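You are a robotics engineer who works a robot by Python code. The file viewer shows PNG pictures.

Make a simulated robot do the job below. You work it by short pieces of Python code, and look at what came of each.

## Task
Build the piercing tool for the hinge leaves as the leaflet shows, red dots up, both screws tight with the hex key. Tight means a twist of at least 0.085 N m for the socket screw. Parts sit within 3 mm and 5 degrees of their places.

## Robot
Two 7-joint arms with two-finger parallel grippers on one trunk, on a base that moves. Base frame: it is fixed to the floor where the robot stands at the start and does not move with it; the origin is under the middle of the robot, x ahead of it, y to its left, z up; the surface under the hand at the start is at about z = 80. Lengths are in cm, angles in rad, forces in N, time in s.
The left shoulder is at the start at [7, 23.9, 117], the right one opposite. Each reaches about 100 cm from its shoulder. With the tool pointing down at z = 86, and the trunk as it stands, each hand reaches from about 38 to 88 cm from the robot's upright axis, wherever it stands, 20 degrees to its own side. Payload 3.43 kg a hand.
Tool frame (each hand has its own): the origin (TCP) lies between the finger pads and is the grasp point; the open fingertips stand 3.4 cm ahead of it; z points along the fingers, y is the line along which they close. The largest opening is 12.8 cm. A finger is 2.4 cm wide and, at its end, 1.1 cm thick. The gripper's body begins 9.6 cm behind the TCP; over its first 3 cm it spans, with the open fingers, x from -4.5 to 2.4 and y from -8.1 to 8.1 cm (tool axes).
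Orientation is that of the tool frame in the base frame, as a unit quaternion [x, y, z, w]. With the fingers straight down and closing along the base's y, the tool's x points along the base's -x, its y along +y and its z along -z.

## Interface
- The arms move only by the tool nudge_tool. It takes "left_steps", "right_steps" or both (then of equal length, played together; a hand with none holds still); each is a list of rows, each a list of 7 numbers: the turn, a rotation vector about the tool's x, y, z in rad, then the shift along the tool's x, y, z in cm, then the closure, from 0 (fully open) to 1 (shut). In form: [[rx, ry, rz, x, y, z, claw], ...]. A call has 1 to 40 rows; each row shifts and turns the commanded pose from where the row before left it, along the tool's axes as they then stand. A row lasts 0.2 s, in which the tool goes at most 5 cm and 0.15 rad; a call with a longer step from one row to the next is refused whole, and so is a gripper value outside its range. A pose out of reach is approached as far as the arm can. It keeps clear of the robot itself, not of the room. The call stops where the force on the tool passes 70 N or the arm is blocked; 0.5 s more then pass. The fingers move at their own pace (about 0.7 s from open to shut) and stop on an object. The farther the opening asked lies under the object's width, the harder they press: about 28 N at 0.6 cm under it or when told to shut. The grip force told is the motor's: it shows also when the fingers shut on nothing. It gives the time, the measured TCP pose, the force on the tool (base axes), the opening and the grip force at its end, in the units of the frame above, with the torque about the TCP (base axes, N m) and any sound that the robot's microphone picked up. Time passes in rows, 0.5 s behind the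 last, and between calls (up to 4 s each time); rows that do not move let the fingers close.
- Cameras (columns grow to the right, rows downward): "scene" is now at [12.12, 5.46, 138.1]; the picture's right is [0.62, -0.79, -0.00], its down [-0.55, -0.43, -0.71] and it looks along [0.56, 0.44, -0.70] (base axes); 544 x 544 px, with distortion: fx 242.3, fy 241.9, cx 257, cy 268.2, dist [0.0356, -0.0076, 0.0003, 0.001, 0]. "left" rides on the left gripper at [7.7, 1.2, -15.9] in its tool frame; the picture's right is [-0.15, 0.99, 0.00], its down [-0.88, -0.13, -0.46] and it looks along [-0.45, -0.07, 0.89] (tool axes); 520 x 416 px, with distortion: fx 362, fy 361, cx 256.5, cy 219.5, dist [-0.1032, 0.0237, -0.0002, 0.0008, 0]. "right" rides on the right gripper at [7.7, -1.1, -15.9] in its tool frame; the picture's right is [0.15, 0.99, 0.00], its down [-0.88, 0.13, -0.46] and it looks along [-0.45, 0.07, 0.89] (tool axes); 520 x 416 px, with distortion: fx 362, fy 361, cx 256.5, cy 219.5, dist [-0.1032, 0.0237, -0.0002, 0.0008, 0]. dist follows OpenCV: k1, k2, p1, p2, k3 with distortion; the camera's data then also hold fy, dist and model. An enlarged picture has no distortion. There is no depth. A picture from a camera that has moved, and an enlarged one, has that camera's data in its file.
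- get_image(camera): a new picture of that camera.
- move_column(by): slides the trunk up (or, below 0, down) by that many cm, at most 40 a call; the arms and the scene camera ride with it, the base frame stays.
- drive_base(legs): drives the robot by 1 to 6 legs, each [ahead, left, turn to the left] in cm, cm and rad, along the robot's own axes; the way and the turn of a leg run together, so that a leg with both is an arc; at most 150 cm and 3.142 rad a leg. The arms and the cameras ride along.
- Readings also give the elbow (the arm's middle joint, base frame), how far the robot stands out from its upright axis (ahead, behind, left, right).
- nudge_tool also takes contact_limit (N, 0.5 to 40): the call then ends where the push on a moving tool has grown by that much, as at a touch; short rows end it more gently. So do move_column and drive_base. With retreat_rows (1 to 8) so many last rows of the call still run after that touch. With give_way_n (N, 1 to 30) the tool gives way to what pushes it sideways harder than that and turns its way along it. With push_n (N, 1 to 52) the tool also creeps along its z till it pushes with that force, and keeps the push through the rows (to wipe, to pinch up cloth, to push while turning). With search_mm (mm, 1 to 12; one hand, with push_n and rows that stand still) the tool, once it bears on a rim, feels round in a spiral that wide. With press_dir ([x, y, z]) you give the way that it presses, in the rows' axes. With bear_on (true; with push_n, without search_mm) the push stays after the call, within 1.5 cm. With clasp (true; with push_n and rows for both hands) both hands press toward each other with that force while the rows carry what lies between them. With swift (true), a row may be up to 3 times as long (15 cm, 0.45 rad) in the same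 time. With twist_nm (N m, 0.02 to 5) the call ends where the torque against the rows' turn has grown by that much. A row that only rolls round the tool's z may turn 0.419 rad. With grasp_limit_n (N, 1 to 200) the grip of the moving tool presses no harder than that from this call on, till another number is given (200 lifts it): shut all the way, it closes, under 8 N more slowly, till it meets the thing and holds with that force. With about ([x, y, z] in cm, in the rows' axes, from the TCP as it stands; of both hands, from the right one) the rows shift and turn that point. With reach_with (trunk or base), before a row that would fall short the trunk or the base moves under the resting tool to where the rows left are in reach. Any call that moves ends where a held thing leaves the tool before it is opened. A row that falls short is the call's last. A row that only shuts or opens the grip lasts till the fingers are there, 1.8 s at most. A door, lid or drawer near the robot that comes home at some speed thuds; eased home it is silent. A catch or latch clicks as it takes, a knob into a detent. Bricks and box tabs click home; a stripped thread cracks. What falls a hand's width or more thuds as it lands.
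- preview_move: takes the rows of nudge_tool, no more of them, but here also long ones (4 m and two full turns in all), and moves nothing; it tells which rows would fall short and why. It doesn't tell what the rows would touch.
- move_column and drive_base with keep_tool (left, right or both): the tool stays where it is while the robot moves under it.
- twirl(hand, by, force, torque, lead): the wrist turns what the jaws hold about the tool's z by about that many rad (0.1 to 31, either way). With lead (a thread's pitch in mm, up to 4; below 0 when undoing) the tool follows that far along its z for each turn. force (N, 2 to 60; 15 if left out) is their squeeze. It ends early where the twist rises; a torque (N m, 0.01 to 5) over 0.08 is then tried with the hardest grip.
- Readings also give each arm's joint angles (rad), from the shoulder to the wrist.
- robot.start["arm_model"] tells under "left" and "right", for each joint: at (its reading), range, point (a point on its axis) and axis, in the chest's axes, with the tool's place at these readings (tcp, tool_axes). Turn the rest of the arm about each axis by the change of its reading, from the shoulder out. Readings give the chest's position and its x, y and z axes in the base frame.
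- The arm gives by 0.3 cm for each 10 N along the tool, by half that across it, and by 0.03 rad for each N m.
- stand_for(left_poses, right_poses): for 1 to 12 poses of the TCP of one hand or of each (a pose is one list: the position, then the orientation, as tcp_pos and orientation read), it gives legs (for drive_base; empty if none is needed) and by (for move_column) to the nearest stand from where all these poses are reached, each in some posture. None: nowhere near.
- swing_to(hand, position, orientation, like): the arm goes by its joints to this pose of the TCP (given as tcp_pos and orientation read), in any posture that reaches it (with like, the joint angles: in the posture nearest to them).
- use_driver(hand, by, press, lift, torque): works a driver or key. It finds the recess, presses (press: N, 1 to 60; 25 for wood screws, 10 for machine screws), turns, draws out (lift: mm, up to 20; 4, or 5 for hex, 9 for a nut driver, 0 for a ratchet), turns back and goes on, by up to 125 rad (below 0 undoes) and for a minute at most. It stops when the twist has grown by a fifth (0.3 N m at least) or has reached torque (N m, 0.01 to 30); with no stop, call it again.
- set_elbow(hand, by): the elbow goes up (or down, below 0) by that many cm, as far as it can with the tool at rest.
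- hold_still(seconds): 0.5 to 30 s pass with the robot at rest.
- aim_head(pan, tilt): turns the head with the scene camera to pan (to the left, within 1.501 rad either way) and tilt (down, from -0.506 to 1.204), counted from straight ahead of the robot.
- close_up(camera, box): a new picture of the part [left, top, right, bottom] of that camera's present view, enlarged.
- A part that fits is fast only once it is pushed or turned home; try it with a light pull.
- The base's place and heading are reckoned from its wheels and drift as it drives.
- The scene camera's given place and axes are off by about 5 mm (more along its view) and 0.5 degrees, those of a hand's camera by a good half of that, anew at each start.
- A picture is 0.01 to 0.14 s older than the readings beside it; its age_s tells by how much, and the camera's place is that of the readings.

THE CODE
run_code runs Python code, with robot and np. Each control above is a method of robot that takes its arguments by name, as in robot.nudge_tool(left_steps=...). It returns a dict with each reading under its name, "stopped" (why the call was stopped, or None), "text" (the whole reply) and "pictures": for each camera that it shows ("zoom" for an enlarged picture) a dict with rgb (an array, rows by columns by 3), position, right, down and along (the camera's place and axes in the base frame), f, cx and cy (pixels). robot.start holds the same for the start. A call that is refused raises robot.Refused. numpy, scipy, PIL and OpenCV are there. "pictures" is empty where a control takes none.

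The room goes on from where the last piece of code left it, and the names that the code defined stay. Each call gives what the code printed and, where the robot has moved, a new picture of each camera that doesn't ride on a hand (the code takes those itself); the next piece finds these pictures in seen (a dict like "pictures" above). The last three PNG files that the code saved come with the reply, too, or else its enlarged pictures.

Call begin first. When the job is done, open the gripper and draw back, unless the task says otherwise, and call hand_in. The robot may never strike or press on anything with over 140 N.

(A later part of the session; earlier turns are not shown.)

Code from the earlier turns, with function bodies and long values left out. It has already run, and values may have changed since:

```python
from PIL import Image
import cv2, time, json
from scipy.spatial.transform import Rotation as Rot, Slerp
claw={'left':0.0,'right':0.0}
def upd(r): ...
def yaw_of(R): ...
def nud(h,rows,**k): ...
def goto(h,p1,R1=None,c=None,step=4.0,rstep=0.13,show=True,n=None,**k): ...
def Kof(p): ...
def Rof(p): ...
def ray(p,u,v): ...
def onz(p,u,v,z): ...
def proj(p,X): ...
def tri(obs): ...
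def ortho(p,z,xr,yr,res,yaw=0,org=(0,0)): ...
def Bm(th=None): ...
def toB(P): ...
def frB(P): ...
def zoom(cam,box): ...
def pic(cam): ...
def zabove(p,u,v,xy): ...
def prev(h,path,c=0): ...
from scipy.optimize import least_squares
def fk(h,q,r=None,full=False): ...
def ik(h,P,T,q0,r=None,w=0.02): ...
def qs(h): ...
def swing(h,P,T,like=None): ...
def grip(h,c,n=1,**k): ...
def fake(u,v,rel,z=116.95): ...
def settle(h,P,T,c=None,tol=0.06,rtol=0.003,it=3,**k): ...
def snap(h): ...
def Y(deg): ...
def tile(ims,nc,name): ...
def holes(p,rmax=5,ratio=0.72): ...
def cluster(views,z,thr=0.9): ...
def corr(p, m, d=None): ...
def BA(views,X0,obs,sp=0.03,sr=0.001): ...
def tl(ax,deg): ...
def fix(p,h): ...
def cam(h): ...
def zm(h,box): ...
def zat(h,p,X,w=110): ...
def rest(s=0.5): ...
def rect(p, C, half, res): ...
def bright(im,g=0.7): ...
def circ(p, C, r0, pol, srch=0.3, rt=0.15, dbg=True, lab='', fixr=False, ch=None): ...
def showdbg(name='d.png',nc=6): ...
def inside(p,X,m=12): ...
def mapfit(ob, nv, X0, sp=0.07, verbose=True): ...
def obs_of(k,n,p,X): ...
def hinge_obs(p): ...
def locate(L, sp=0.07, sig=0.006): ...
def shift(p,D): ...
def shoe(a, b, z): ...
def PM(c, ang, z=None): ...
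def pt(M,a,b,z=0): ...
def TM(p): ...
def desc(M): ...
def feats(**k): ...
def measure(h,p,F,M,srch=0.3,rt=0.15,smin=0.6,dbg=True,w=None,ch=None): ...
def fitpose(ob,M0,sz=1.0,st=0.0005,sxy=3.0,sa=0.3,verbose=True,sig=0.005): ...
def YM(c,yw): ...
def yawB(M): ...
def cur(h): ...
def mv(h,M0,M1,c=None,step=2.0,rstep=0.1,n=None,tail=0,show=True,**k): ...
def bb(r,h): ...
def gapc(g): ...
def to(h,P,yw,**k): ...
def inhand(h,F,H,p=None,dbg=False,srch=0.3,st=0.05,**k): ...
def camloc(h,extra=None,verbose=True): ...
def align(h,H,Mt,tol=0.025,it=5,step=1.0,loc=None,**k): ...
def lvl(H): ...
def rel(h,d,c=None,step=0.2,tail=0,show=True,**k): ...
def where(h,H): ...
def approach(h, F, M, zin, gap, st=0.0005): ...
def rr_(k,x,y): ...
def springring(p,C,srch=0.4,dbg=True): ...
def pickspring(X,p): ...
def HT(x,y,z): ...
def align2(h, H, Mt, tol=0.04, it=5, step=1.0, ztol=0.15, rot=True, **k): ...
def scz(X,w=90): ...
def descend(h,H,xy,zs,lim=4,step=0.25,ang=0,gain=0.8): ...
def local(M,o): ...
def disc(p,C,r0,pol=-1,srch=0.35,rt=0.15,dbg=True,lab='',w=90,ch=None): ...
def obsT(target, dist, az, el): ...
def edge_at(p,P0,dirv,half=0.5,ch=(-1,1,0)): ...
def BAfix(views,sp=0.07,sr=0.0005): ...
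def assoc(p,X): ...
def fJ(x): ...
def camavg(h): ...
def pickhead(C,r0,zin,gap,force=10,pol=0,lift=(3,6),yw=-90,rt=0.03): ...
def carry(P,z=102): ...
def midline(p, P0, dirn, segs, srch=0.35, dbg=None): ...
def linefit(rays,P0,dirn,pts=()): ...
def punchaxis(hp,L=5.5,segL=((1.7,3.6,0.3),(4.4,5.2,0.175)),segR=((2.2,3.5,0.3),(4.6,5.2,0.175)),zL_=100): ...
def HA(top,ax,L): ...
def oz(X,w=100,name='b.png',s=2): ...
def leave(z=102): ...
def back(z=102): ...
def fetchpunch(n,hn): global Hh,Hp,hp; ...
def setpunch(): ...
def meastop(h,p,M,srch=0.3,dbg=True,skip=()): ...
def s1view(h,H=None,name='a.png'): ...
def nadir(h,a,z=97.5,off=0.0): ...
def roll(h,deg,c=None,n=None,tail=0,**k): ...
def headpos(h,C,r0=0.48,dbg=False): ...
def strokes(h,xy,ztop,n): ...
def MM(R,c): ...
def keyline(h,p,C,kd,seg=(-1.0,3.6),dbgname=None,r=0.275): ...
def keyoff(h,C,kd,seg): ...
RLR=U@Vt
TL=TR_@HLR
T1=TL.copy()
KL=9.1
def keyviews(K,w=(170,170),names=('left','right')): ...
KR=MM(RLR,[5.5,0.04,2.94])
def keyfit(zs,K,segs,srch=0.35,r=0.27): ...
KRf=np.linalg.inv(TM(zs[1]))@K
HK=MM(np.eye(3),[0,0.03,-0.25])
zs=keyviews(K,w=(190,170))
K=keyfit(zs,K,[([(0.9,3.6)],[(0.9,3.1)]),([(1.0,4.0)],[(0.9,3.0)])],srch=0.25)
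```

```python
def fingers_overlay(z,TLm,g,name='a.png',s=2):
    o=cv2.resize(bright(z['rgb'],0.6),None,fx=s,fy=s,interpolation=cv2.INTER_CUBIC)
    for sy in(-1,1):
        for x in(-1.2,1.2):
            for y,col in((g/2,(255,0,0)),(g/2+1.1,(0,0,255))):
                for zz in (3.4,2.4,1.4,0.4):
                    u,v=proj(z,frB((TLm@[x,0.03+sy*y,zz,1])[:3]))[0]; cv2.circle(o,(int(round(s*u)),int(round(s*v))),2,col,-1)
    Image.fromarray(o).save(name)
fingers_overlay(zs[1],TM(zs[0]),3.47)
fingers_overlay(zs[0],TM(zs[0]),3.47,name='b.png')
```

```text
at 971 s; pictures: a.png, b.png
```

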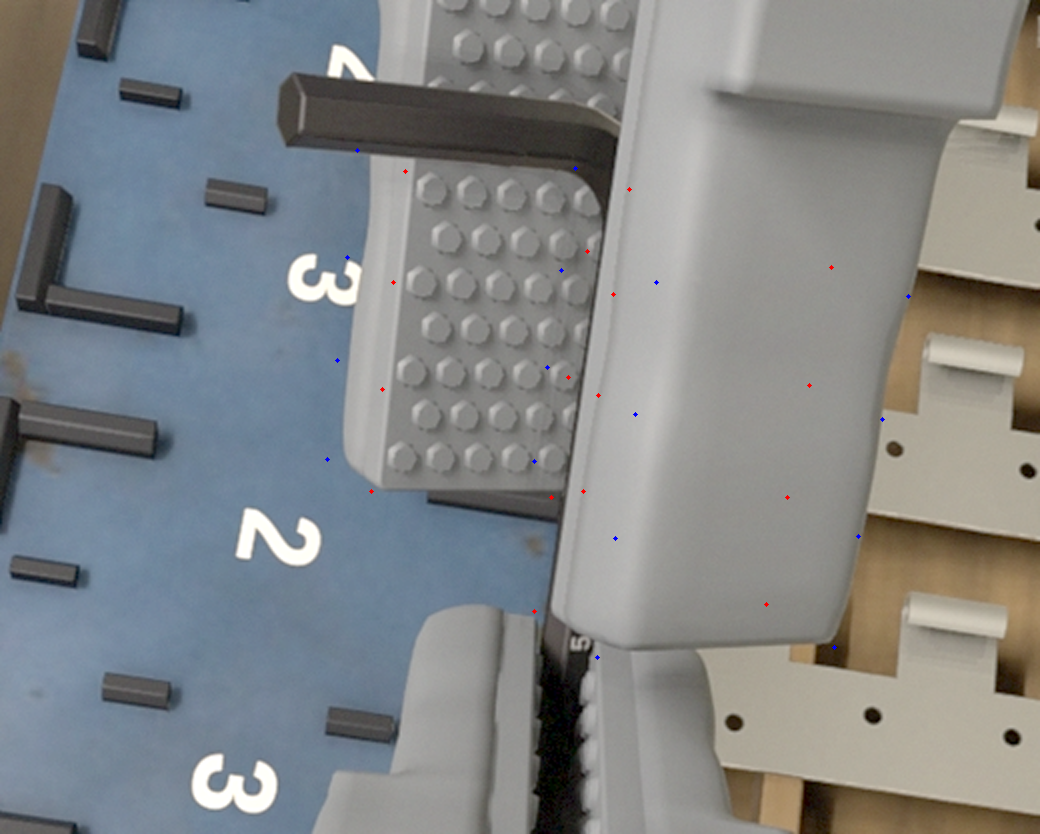

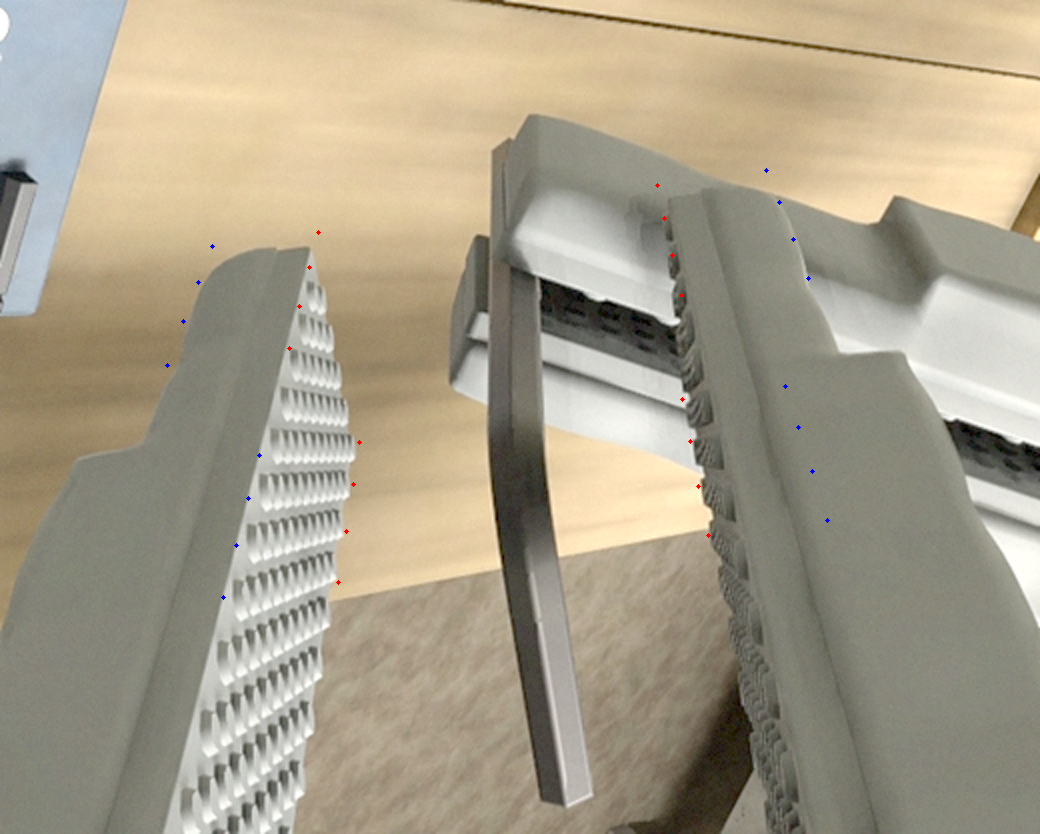

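```python
r=nud('left',[[0,0,0,0.09,0.12,0,claw['left']]]+[[0,0,0,0,0,0,claw['left']]]*3); bb(r,'left')
K=cur('right')@KRf; zs=keyviews(K,w=(190,170))
K=keyfit(zs,K,[([(0.9,3.6)],[(0.9,3.1)]),([(1.0,4.0)],[(0.9,3.0)])],srch=0.2)
Hk_=np.linalg.inv(TM(zs[0]))@K; print('in left',desc(Hk_))
if abs(Hk_[1,3]-0.03)<0.12:
    r=grip('left',gapc(1.0),2,grasp_limit_n=200)
    r=grip('left',1.0,3); bb(r,'right')
    HO_R=cur('right'); HO_L=cur('left'); qHO=(qs('left'),qs('right'))
    zs=keyviews(K,w=(190,170)); fingers_overlay(zs[1],TM(zs[0]),0.45,name='b.png')
```

```text
t=971.9 left B=[ 67.729  43.602 104.7  ] yaw=-142.23 F=[ 0.4 -0.1 -0.2] M=[0.03 0.02 0.  ] gap=3.47 gf=0.0 stop=None []
  score 0.52 -0.012
  score 0.52 -0.018
  score 0.36 0.006
  score 0.67 0
  rms 0.005066171003676707
in left c=[ 0.249  0.042 -0.149] rot(u,v,z)deg=[-0.517 -0.089  0.877]
t=972.7 left B=[ 67.751  43.604 104.71 ] yaw=-142.83 F=[-0.2  0.6 -0.2] M=[-0.03 -0.01  0.02] gap=0.97 gf=0.1 stop=None []
t=973.7 left B=[ 67.76   43.601 104.71 ] yaw=-142.64 F=[0.5 0.  0.8] M=[0.05 0.02 0.06] gap=0.47 gf=28.4 stop=None []
t=973.7 right B=[ 67.878  37.547 102.94 ] yaw=-89.93 F=[-0.1  0.1  1.1] M=[-0.05 -0.02 -0.01] gap=0.43 gf=27.9 stop=None []
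at 974 s; pictures: scene, a.png, b.png
```

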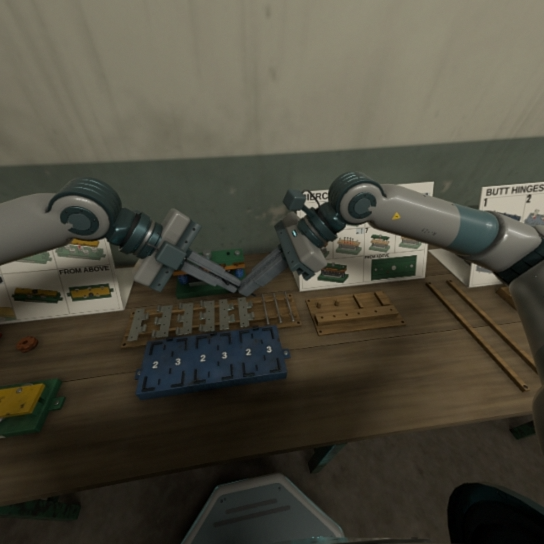

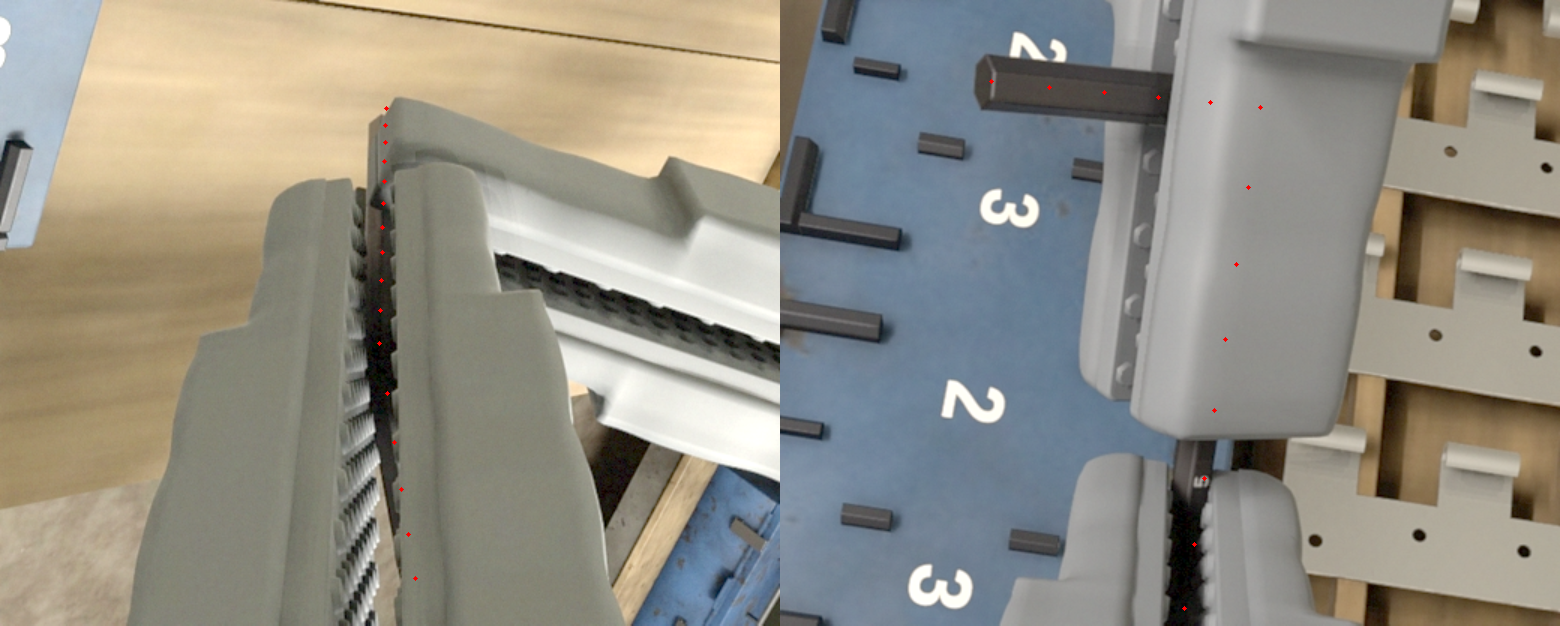

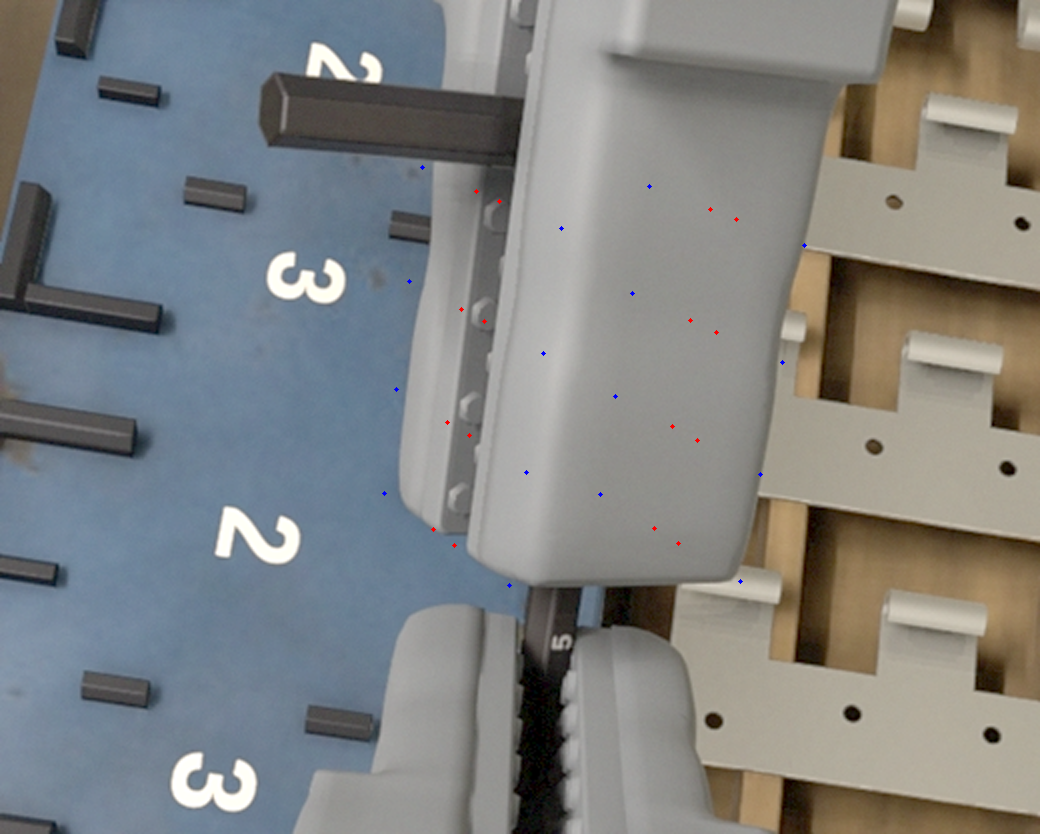

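```python
r=grip('right',gapc(3.0),2); bb(r,'left')
r=nud('right',[[0,0,0,0,0,-1.0,claw['right']]]*5+[[0,0,0,0,0,-0.0,0.2]]*5); bb(r,'right')
def tiprun(tag=''):
    TLm=cur('left'); p=camavg('right'); C=(TLm@[0,0,6,1])[:3]
    z=zat('right',p,frB(C),w=150); z['position']=p['position']; a=bright(z['rgb'],0.6).copy()
    rays,s,dr=midline(z,TLm[:3,3],TLm[:3,2],[(4.0,8.3,0.27)],srch=0.4,dbg=a)
    return rays,TLm,a,z,s
RUN=[];ims=[]
for d in (0,-60,-60,-60,180):
    if d: r=roll('left',d,n=int(abs(d)/10),tail=3)
    rays,TLm,a,z,s=tiprun(); RUN.append((rays,TLm,z)); ims.append(a)
    Ti=np.linalg.inv(TLm); e=[]
    for o,dd in (rays[0],rays[-1]):
        o_=(Ti@np.r_[o,1])[:3]; d_=Ti[:3,:3]@dd; n=np.cross([0,0,1],d_); n/=np.linalg.norm(n); e.append(o_@n)
    print(d,'n',n[:2],'offset at z=4, 8.3',np.array(e),round(s,2),qs('left')[6])
tile(ims,3,'a.png')
```

```text
t=974.5 right B=[ 67.909  37.631 102.95 ] yaw=-89.93 F=[0.8 0.  0.4] M=[ 0.03 -0.03  0.03] gap=3.02 gf=0.0 stop=None []
t=974.5 left B=[ 67.773  43.607 104.72 ] yaw=-142.62 F=[ 0.  -0.2 -0.2] M=[ 0.01 -0.01  0.  ] gap=0.47 gf=28.1 stop=None []
t=977.4 right B=[ 67.733  34.163 106.36 ] yaw=-89.91 F=[ 0.7 -0.2 -0.1] M=[-0.04  0.03 -0.01] gap=10.26 gf=0.1 stop=None []
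0 n [0.864 0.504] offset at z=4, 8.3 [-0.034 -0.052] 0.4 -1.194
-60 n [-0.024  1.   ] offset at z=4, 8.3 [0.188 0.29 ] 0.47 -0.154
-60 n [-0.879  0.476] offset at z=4, 8.3 [0.212 0.374] 0.41 0.885
-60 n [-0.855 -0.518] offset at z=4, 8.3 [0.23  0.314] 0.5 1.913
180 n [0.853 0.523] offset at z=4, 8.3 [0.29  0.398] 0.41 -1.19
at 987 s; pictures: scene, a.png
```

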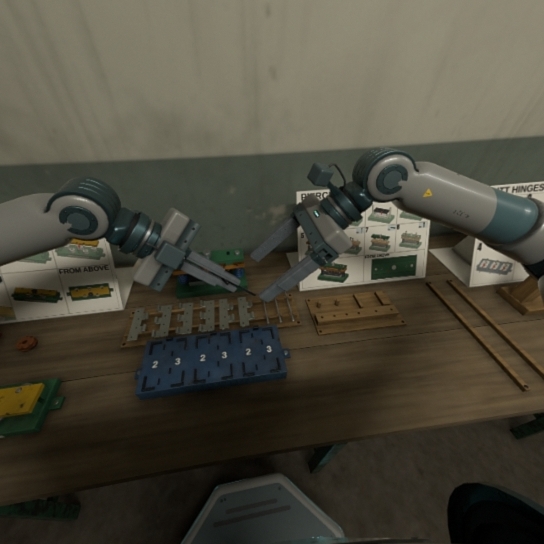

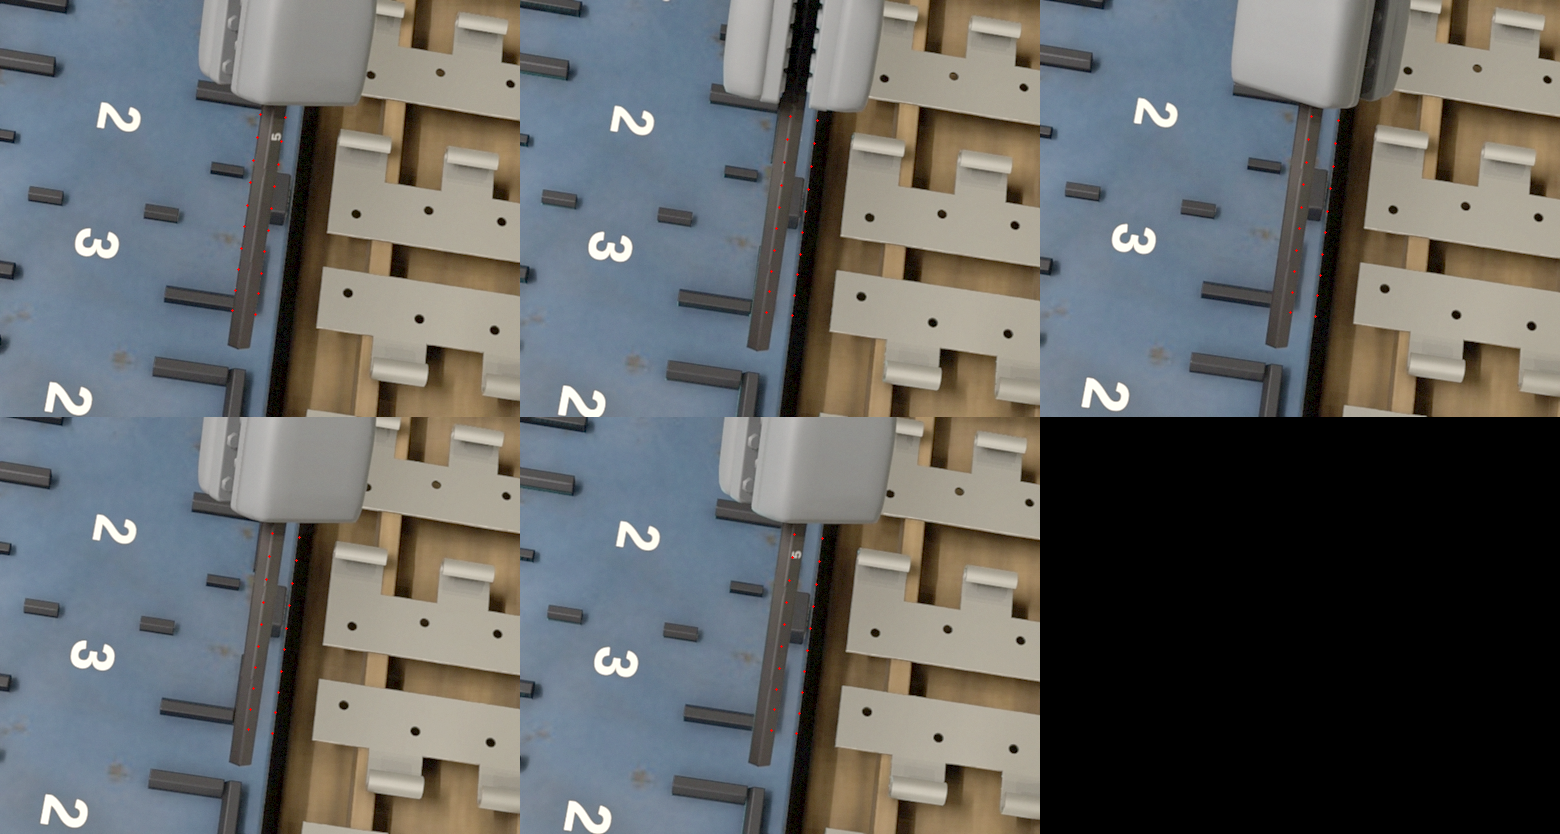

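```python
rays,TLm,z=RUN[-1]
for s_ in (8.6,8.8,9.0,9.2): print(s_,proj(z,frB((TLm@[0,0,s_,1])[:3]))[0])
r=to('right',[64,18,105],-45,step=2.5,c=0.0,show=False)
r=to('left',[74,54,108],-90,step=2,show=False)
r=to('left',[90.6,54.25,104],-90,step=2,tail=2); print(qs('left'))
def obsTR(target,dist,az,el):
    M=obsT(target,dist,az,el); M[:3,3]+=M[:3,:3]@np.array([0,2.3,0]); return M
TOR=obsTR([90.6,48,92.5],40,26,22)
q,e=ik('right',frB(TOR[:3,3]),Bm()@TOR[:3,:3],qs('right'),w=0.2); print(desc(TOR),q,e)
prev('right',[(frB(TOR[:3,3]),Bm()@TOR[:3,:3])])
```

```text
8.6 [243.812 324.573]
8.8 [242.611 332.914]
9.0 [241.419 341.201]
9.2 [240.234 349.435]
t=996.1 left B=[ 90.595  54.419 103.79 ] yaw=-90.04 F=[0.2 0.9 0. ] M=[-0.05 -0.04 -0.02] gap=0.47 gf=28.2 stop=None []
[ 1.754  0.353 -1.6    1.283  1.717 -1.649 -0.646]
c=[ 71.383  39.851 100.536] rot(u,v,z)deg=[ 180.   41. -154.] [ 1.58   0.533 -1.536  2.439 -2.246  1.516 -1.668] 0.0024041932238297
every row is in reach
at 996 s; pictures: scene
```

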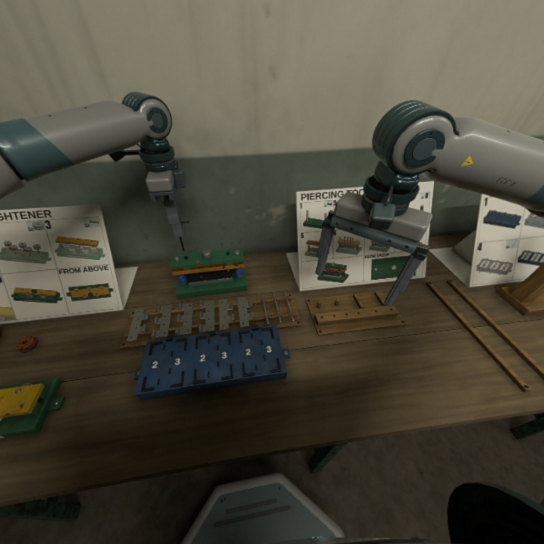

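```python
r=mv('right',cur('right'),TOR,step=2,tail=3); print(qs('right'))
def ozr(X,w=100,name='b.png',s=2):
    p=cam('right'); z=zat('right',p,frB(X),w=w); im=bright(z['rgb'][::-1,::-1]); 
    if name: Image.fromarray(im).resize((int(520*s),int(417*s))).save(name)
    return im
pL=camloc('left'); pR=camloc('right')
HD={}
for n,C in (('s1',[90.6,54.25,92.6]),('s2',[90.65,42.05,92.6])):
    o=[]
    for p in (pL,pR):
        if not inside(p,C): continue
        X,rr,s,z=disc(p,C,0.475,1,srch=0.3,rt=0.03,lab=n); print(n,p['h'],X,round(s,2)); u,v=proj(p,frB(X))[0]; o.append((p,u,v))
    if len(o)==2: X,e=tri(o); print('  tri',toB(X),e); HD[n]=toB(X)
showdbg()
ozr([90.6,54.25,94],w=100)
Image.fromarray(bright(zat('left',pL,frB([90.6,54.25,94]),w=90)['rgb'])).resize((1040,834)).save('a.png')
```

```text
t=999.7 right B=[ 71.5    39.982 100.46 ] yaw=25.89 F=[-1.  -0.3  0.5] M=[-0.02 -0.02 -0.01] gap=12.74 gf=0.1 stop=None []
[ 1.56   0.529 -1.496  2.45  -2.239  1.553 -1.681]
  landmarks 18 D [-0.119 -0.051 -0.027] max 0.019
  landmarks 13 D [ 0.14  -0.071  0.058] max 0.023
s1 left [90.632 54.269 92.6  ] 0.66
s1 right [90.405 54.147 92.6  ] 0.54
  tri [90.616 54.262 92.514] [0.021, 0.021]
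s2 left [90.384 41.918 92.6  ] 0.28
s2 right [90.388 42.004 92.6  ] 0.58
  tri [90.372 41.973 92.629] [0.03, 0.03]
at 1000 s; pictures: scene, d.png, b.png, a.png
```

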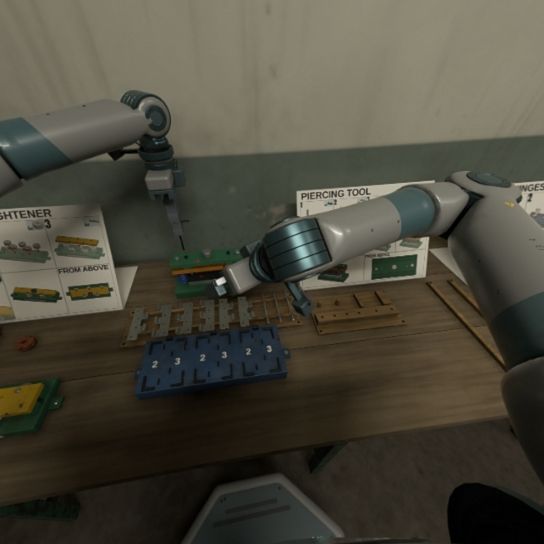

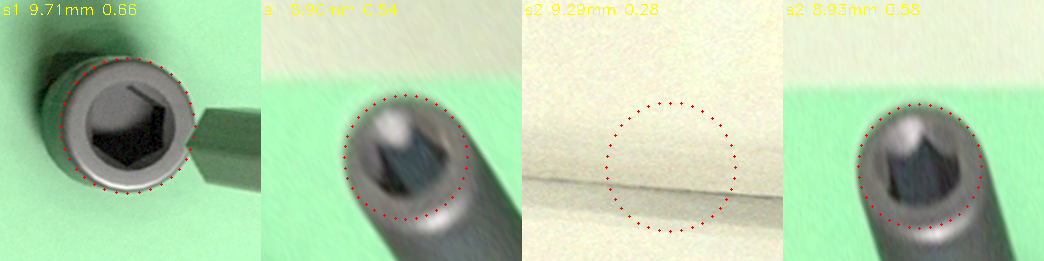

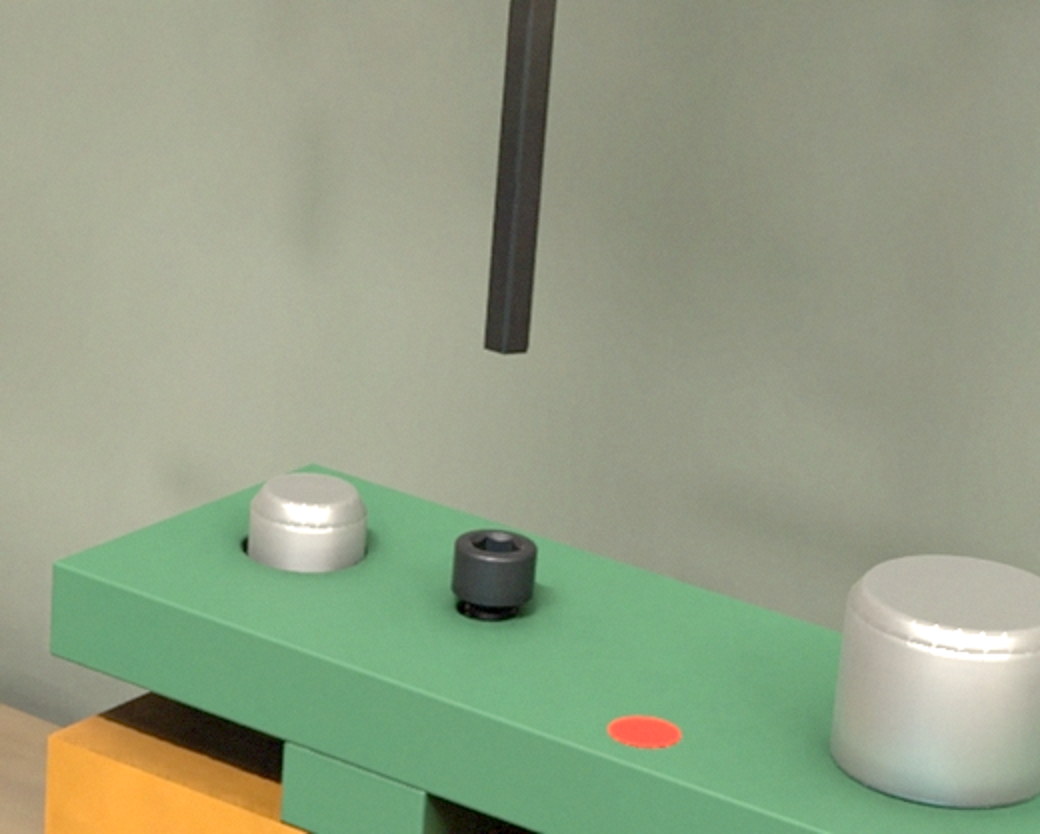

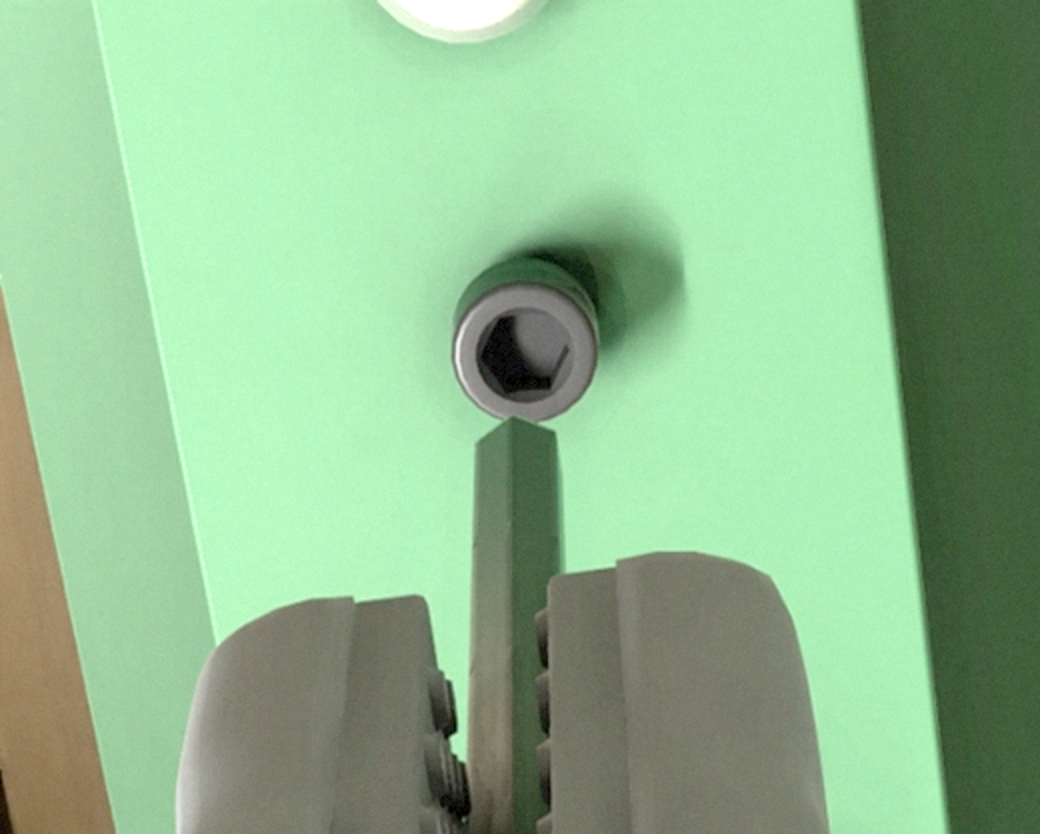

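```python
def keyaxis(dbg=True):
    pL=camloc('left',verbose=False); pR=camloc('right',verbose=False); T=TM(pL)
    P0=(T@[0,0.03,0,1])[:3]; d=T[:3,2].copy(); mid=P0+d*7
    zR=zat('right',pR,frB(mid),w=100); zR['position']=pR['position']; zL=zat('left',pL,frB(mid),w=90); zL['position']=pL['position']
    a=bright(zR['rgb']).copy();b=bright(zL['rgb']).copy()
    r1,s1,d1=midline(zR,P0,d,[(4.3,8.3,0.275)],dbg=a); r2,s2,d2=midline(zL,P0,d,[(7.3,8.7,0.262)],dbg=b,srch=0.2)
    Ti=np.linalg.inv(T); R2=r2+[(toB(pL['position']),(P0+d*2-toB(pL['position']))/np.linalg.norm(P0+d*2-toB(pL['position'])))]*10
    P,dd=linefit(r1+R2,P0,d); top=(Ti@np.r_[P,1])[:3]; ax=Ti[:3,:3]@dd
    print('  key top',top,'lean',np.degrees(ax[:2]),'tip',top+9.08*ax,round(s1,2),round(s2,2))
    if dbg: tile([a[::-1,::-1],b],2,'d.png')
    return top,ax
top,ax=keyaxis()
Hkey=HT(*(top+9.08*ax))
S1=np.array([90.616,54.26]); S2=np.array([90.65,42.05])
p=align2('left',Hkey,PM([*S1,93.1],np.radians(30)),tol=0.06,it=4,contact_limit=3,step=0.6)
ozr([*S1,93.5],w=90)
Image.fromarray(bright(zat('left',p,frB([*S1,93]),w=90)['rgb'])).resize((1040,834)).save('a.png')
```

```text
key top [-0.016  0.034  0.   ] lean [-0.135 -0.202] tip [-0.038  0.002  9.08 ] 0.61 0.63
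  err [ 0.03  -0.084 -1.632] deg [ 0.179  0.172 29.967]
  err [ 0.013 -0.063 -0.069] deg [ 0.099 -0.091 -0.009]
  err [-0.026  0.018  0.057] deg [ 0.083 -0.167 -0.18 ]
at 1002 s; pictures: scene, d.png, b.png, a.png
```

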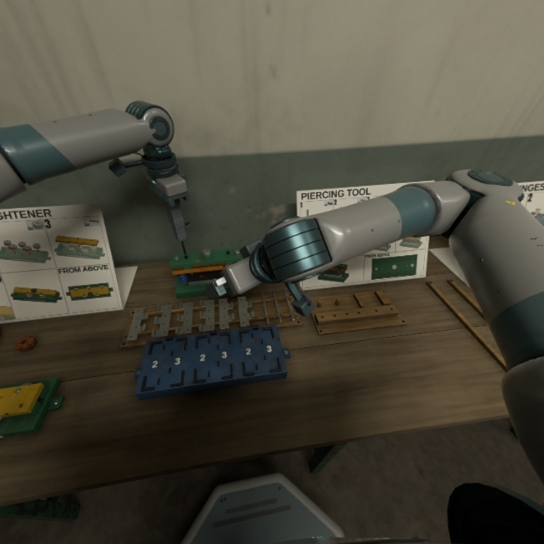

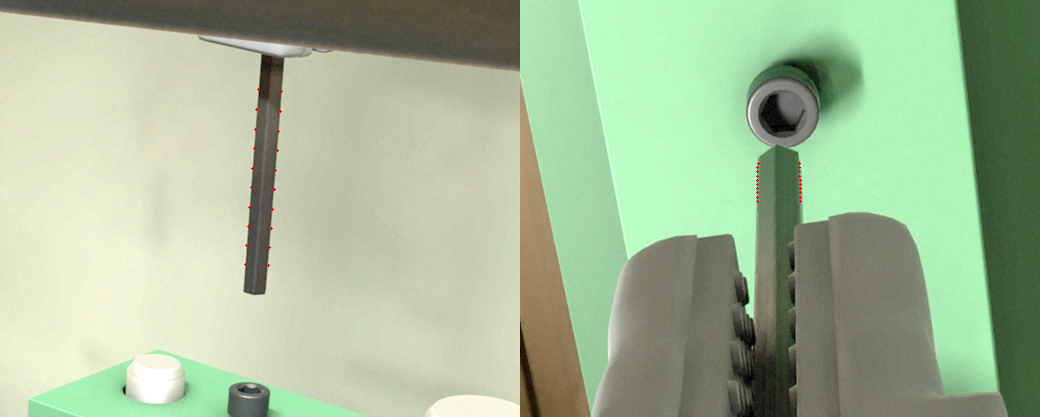

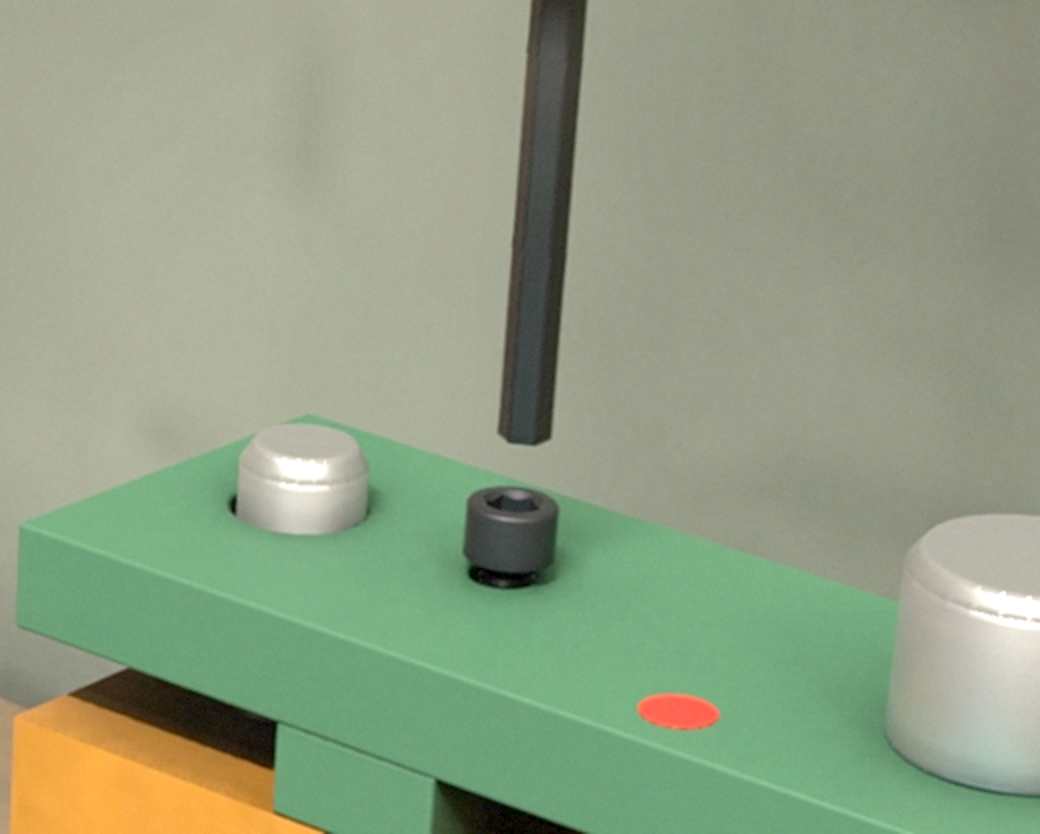

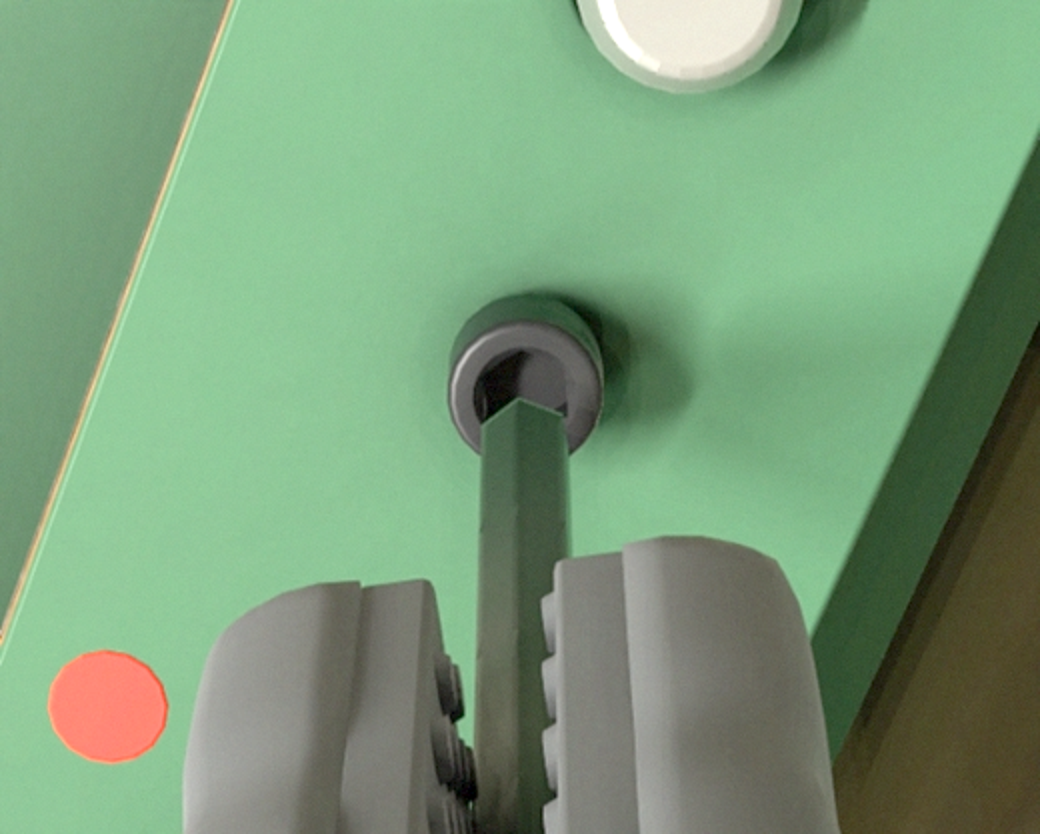

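```python
import inspect
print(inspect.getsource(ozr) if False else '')
print(desc(cur('left')))
print(where('left',Hkey))
ozr(np.array([*S1,92.8]),4,'b.png',900) if False else None
import types
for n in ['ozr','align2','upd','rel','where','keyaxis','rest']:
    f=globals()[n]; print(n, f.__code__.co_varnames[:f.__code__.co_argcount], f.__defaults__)
```

```text
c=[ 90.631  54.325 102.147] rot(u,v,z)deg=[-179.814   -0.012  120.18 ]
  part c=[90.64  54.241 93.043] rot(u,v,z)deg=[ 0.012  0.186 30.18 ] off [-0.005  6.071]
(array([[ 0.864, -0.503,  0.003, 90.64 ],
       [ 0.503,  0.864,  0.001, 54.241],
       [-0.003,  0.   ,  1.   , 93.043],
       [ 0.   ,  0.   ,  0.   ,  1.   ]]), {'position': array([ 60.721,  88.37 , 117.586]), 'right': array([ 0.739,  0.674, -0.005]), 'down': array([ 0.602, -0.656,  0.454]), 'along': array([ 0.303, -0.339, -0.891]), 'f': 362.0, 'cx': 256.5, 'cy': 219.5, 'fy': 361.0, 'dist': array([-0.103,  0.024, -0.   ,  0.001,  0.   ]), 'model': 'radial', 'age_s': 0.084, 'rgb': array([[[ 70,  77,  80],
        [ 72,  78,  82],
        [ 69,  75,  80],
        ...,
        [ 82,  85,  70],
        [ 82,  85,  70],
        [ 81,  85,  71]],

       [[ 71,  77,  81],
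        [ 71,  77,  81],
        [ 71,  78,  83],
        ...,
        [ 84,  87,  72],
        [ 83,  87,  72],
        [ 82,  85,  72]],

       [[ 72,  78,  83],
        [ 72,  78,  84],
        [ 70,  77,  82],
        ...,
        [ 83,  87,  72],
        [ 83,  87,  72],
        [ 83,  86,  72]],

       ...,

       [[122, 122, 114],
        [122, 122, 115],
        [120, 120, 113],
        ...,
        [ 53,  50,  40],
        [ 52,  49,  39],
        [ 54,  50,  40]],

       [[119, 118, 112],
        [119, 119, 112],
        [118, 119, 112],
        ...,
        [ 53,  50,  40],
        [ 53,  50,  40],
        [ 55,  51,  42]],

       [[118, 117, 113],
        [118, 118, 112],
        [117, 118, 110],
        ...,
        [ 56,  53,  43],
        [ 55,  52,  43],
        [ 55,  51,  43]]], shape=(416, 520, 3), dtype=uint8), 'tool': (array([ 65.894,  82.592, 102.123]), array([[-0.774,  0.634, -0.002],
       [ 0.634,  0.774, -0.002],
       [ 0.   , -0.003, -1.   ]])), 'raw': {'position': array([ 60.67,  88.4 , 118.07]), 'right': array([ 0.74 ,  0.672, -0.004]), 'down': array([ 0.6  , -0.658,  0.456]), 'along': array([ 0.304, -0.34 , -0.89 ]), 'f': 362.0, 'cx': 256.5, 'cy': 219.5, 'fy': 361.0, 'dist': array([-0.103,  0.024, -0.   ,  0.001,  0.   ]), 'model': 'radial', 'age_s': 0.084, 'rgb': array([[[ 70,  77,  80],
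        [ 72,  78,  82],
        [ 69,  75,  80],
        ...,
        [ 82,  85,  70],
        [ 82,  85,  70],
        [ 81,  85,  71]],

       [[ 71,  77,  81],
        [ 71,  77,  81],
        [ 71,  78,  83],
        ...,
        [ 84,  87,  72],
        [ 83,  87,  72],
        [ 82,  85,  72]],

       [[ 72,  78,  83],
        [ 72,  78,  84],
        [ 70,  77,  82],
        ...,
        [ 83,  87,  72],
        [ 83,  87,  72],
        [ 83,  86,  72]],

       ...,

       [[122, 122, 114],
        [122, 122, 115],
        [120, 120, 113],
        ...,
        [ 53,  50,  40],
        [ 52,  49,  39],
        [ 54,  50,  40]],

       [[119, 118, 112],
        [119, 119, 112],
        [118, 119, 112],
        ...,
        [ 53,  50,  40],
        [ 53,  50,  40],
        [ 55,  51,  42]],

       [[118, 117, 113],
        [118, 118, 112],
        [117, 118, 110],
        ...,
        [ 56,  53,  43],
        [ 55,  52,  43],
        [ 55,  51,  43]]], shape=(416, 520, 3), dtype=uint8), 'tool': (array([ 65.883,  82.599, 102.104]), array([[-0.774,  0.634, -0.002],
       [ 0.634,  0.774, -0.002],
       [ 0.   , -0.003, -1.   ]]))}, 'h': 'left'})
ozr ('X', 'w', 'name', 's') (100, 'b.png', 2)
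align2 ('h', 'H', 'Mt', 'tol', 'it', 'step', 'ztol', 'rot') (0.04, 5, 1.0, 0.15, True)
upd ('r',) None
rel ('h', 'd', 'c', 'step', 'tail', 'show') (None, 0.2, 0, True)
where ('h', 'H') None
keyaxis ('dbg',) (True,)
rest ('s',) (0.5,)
at 1002 s; pictures: none, as the robot has not moved
```

```python
r=robot.use_driver(hand='left',by=40,press=10,lift=5,torque=0.14)
upd(r)
print(r['text'])
print(desc(cur('left')))
ozr(np.array([*S1,92.8]),60,'b.png',4)
```

```text
t: 1058.2
left_tcp_pos: [65.93, 82.54, 101.55]
left_orientation: [0.994, 0.11, -0.002, 0.0]
left_wrist_force: [-0.2, -0.6, -0.4]
left_moment: [0.02, 0.02, 0.04]
left_finger_gap: 0.47
left_gripper_force: 27.8
left_joint angles: [1.581, 0.339, -1.34, 1.283, 1.511, -1.799, -2.349]
left_elbow: [36.01, 97.99, 118.2]
right_tcp_pos: [52.79, 62.48, 100.55]
right_orientation: [-0.371, 0.86, 0.137, 0.323]
right_wrist_force: [-0.7, -1.3, 0.3]
right_moment: [-0.02, -0.03, 0.01]
right_finger_gap: 12.74
right_gripper_force: 0.0
right_joint angles: [1.567, 0.531, -1.508, 2.45, -2.241, 1.545, -1.674]
right_elbow: [61.23, 23.91, 117.04]
trunk travel left (down, up): [-64.9, 29.1]
robot x, y, heading: [3.6, 47.48, 0.363]
stands out: [80.9, 29.9, 43.3, 49.8]
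chest position: [4.0, 47.62, 116.87]
chest axes: [[0.934, 0.3573, -0.0047], [-0.3573, 0.934, 0.0002], [0.0044, 0.0015, 1.0]]
head pan, tilt: [-0.15, 0.75]
turned: 6.615
c=[ 90.677  54.257 101.53 ] rot(u,v,z)deg=[-179.933    0.276   -7.964]
at 1058 s; pictures: scene
```

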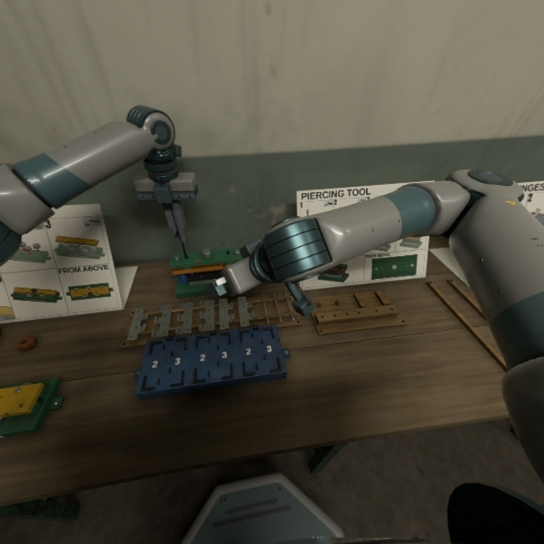

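```python
print({k:v for k,v in r.items() if k not in ('text','pictures')}.keys())
print(r.get('stopped'))
x=ozr(np.array([*S1,92.8]),60,'b.png',4)
print(type(x))
import os; print(os.getcwd(), os.listdir('.')[:20])
```

```text
dict_keys(['stopped', 't', 'left_tcp_pos', 'left_orientation', 'left_wrist_force', 'left_moment', 'left_finger_gap', 'left_gripper_force', 'left_joint angles', 'left_elbow', 'right_tcp_pos', 'right_orientation', 'right_wrist_force', 'right_moment', 'right_finger_gap', 'right_gripper_force', 'right_joint angles', 'right_elbow', 'trunk travel left (down, up)', 'robot x, y, heading', 'stands out', 'chest position', 'chest axes', 'head pan, tilt', 'turned'])
None
<class 'numpy.ndarray'>
/workdir/runs/start0 ['now.json', '.link', 'r.png', '.new', 'a.png', '.mark', 'c.png', '.shown', 'd.png', 'l.png', 'printed.txt', 'pics', 'b.png']
at 1058 s; pictures: none, as the robot has not moved
```

```python
from PIL import Image
print(x.shape)
Image.fromarray(x).save('z1.png')
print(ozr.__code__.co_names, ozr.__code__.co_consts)
```

```text
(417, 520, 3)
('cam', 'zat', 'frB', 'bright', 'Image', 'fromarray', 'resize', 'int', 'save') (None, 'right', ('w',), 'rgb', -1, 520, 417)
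at 1058 s; pictures: z1.png
```

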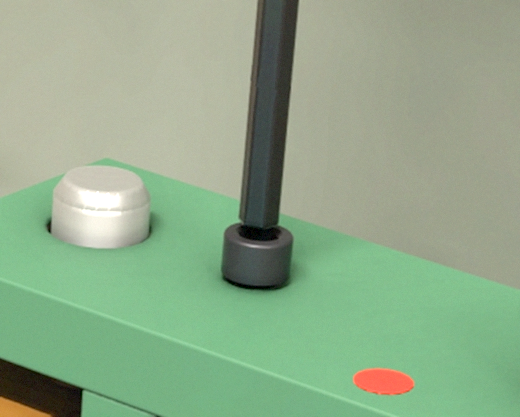

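```python
M=cur('left'); print(desc(M)); print((M@Hkey)[:3,3])
r=rel('left',[0,0,0.3],step=0.3)
M=cur('left'); print((M@Hkey)[:3,3])
r=robot.use_driver(hand='left',by=40,press=10,lift=5,torque=0.14)
upd(r)
print([l for l in r['text'].split('\n') if not l.startswith(('right','chest','head','robot','stands','trunk'))])
print(r['stopped'])
M=cur('left');print(desc(M)); print((M@Hkey)[:3,3])
x=ozr(np.array([*S1,92.5]),60,'b.png',2)
```

```text
c=[ 90.677  54.257 101.53 ] rot(u,v,z)deg=[-179.933    0.276   -7.964]
[90.597 54.276 92.45 ]
t=1058.7 left B=[ 90.66   54.278 101.8  ] yaw=-187.87 F=[ 0.  -0.9 -0.2] M=[ 0.   -0.04 -0.02] gap=0.47 gf=27.8 stop=None []
[90.574 54.32  92.723]
['t: 1111.0', 'left_tcp_pos: [66.0, 82.59, 100.79]', 'left_orientation: [0.452, 0.892, 0.0, -0.002]', 'left_wrist_force: [-1.0, 0.6, 1.6]', 'left_moment: [0.04, 0.01, -0.03]', 'left_finger_gap: 0.47', 'left_gripper_force: 27.5', 'left_joint angles: [1.56, 0.339, -1.328, 1.29, 1.489, -1.798, -0.365]', 'left_elbow: [36.21, 97.45, 117.56]', 'turned: 3.264', 'stopped: the twist has grown']
the twist has grown
c=[ 90.753  54.252 100.813] rot(u,v,z)deg=[-179.948   -0.2    105.743]
[90.748 54.245 91.733]
at 1111 s; pictures: scene, b.png
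```

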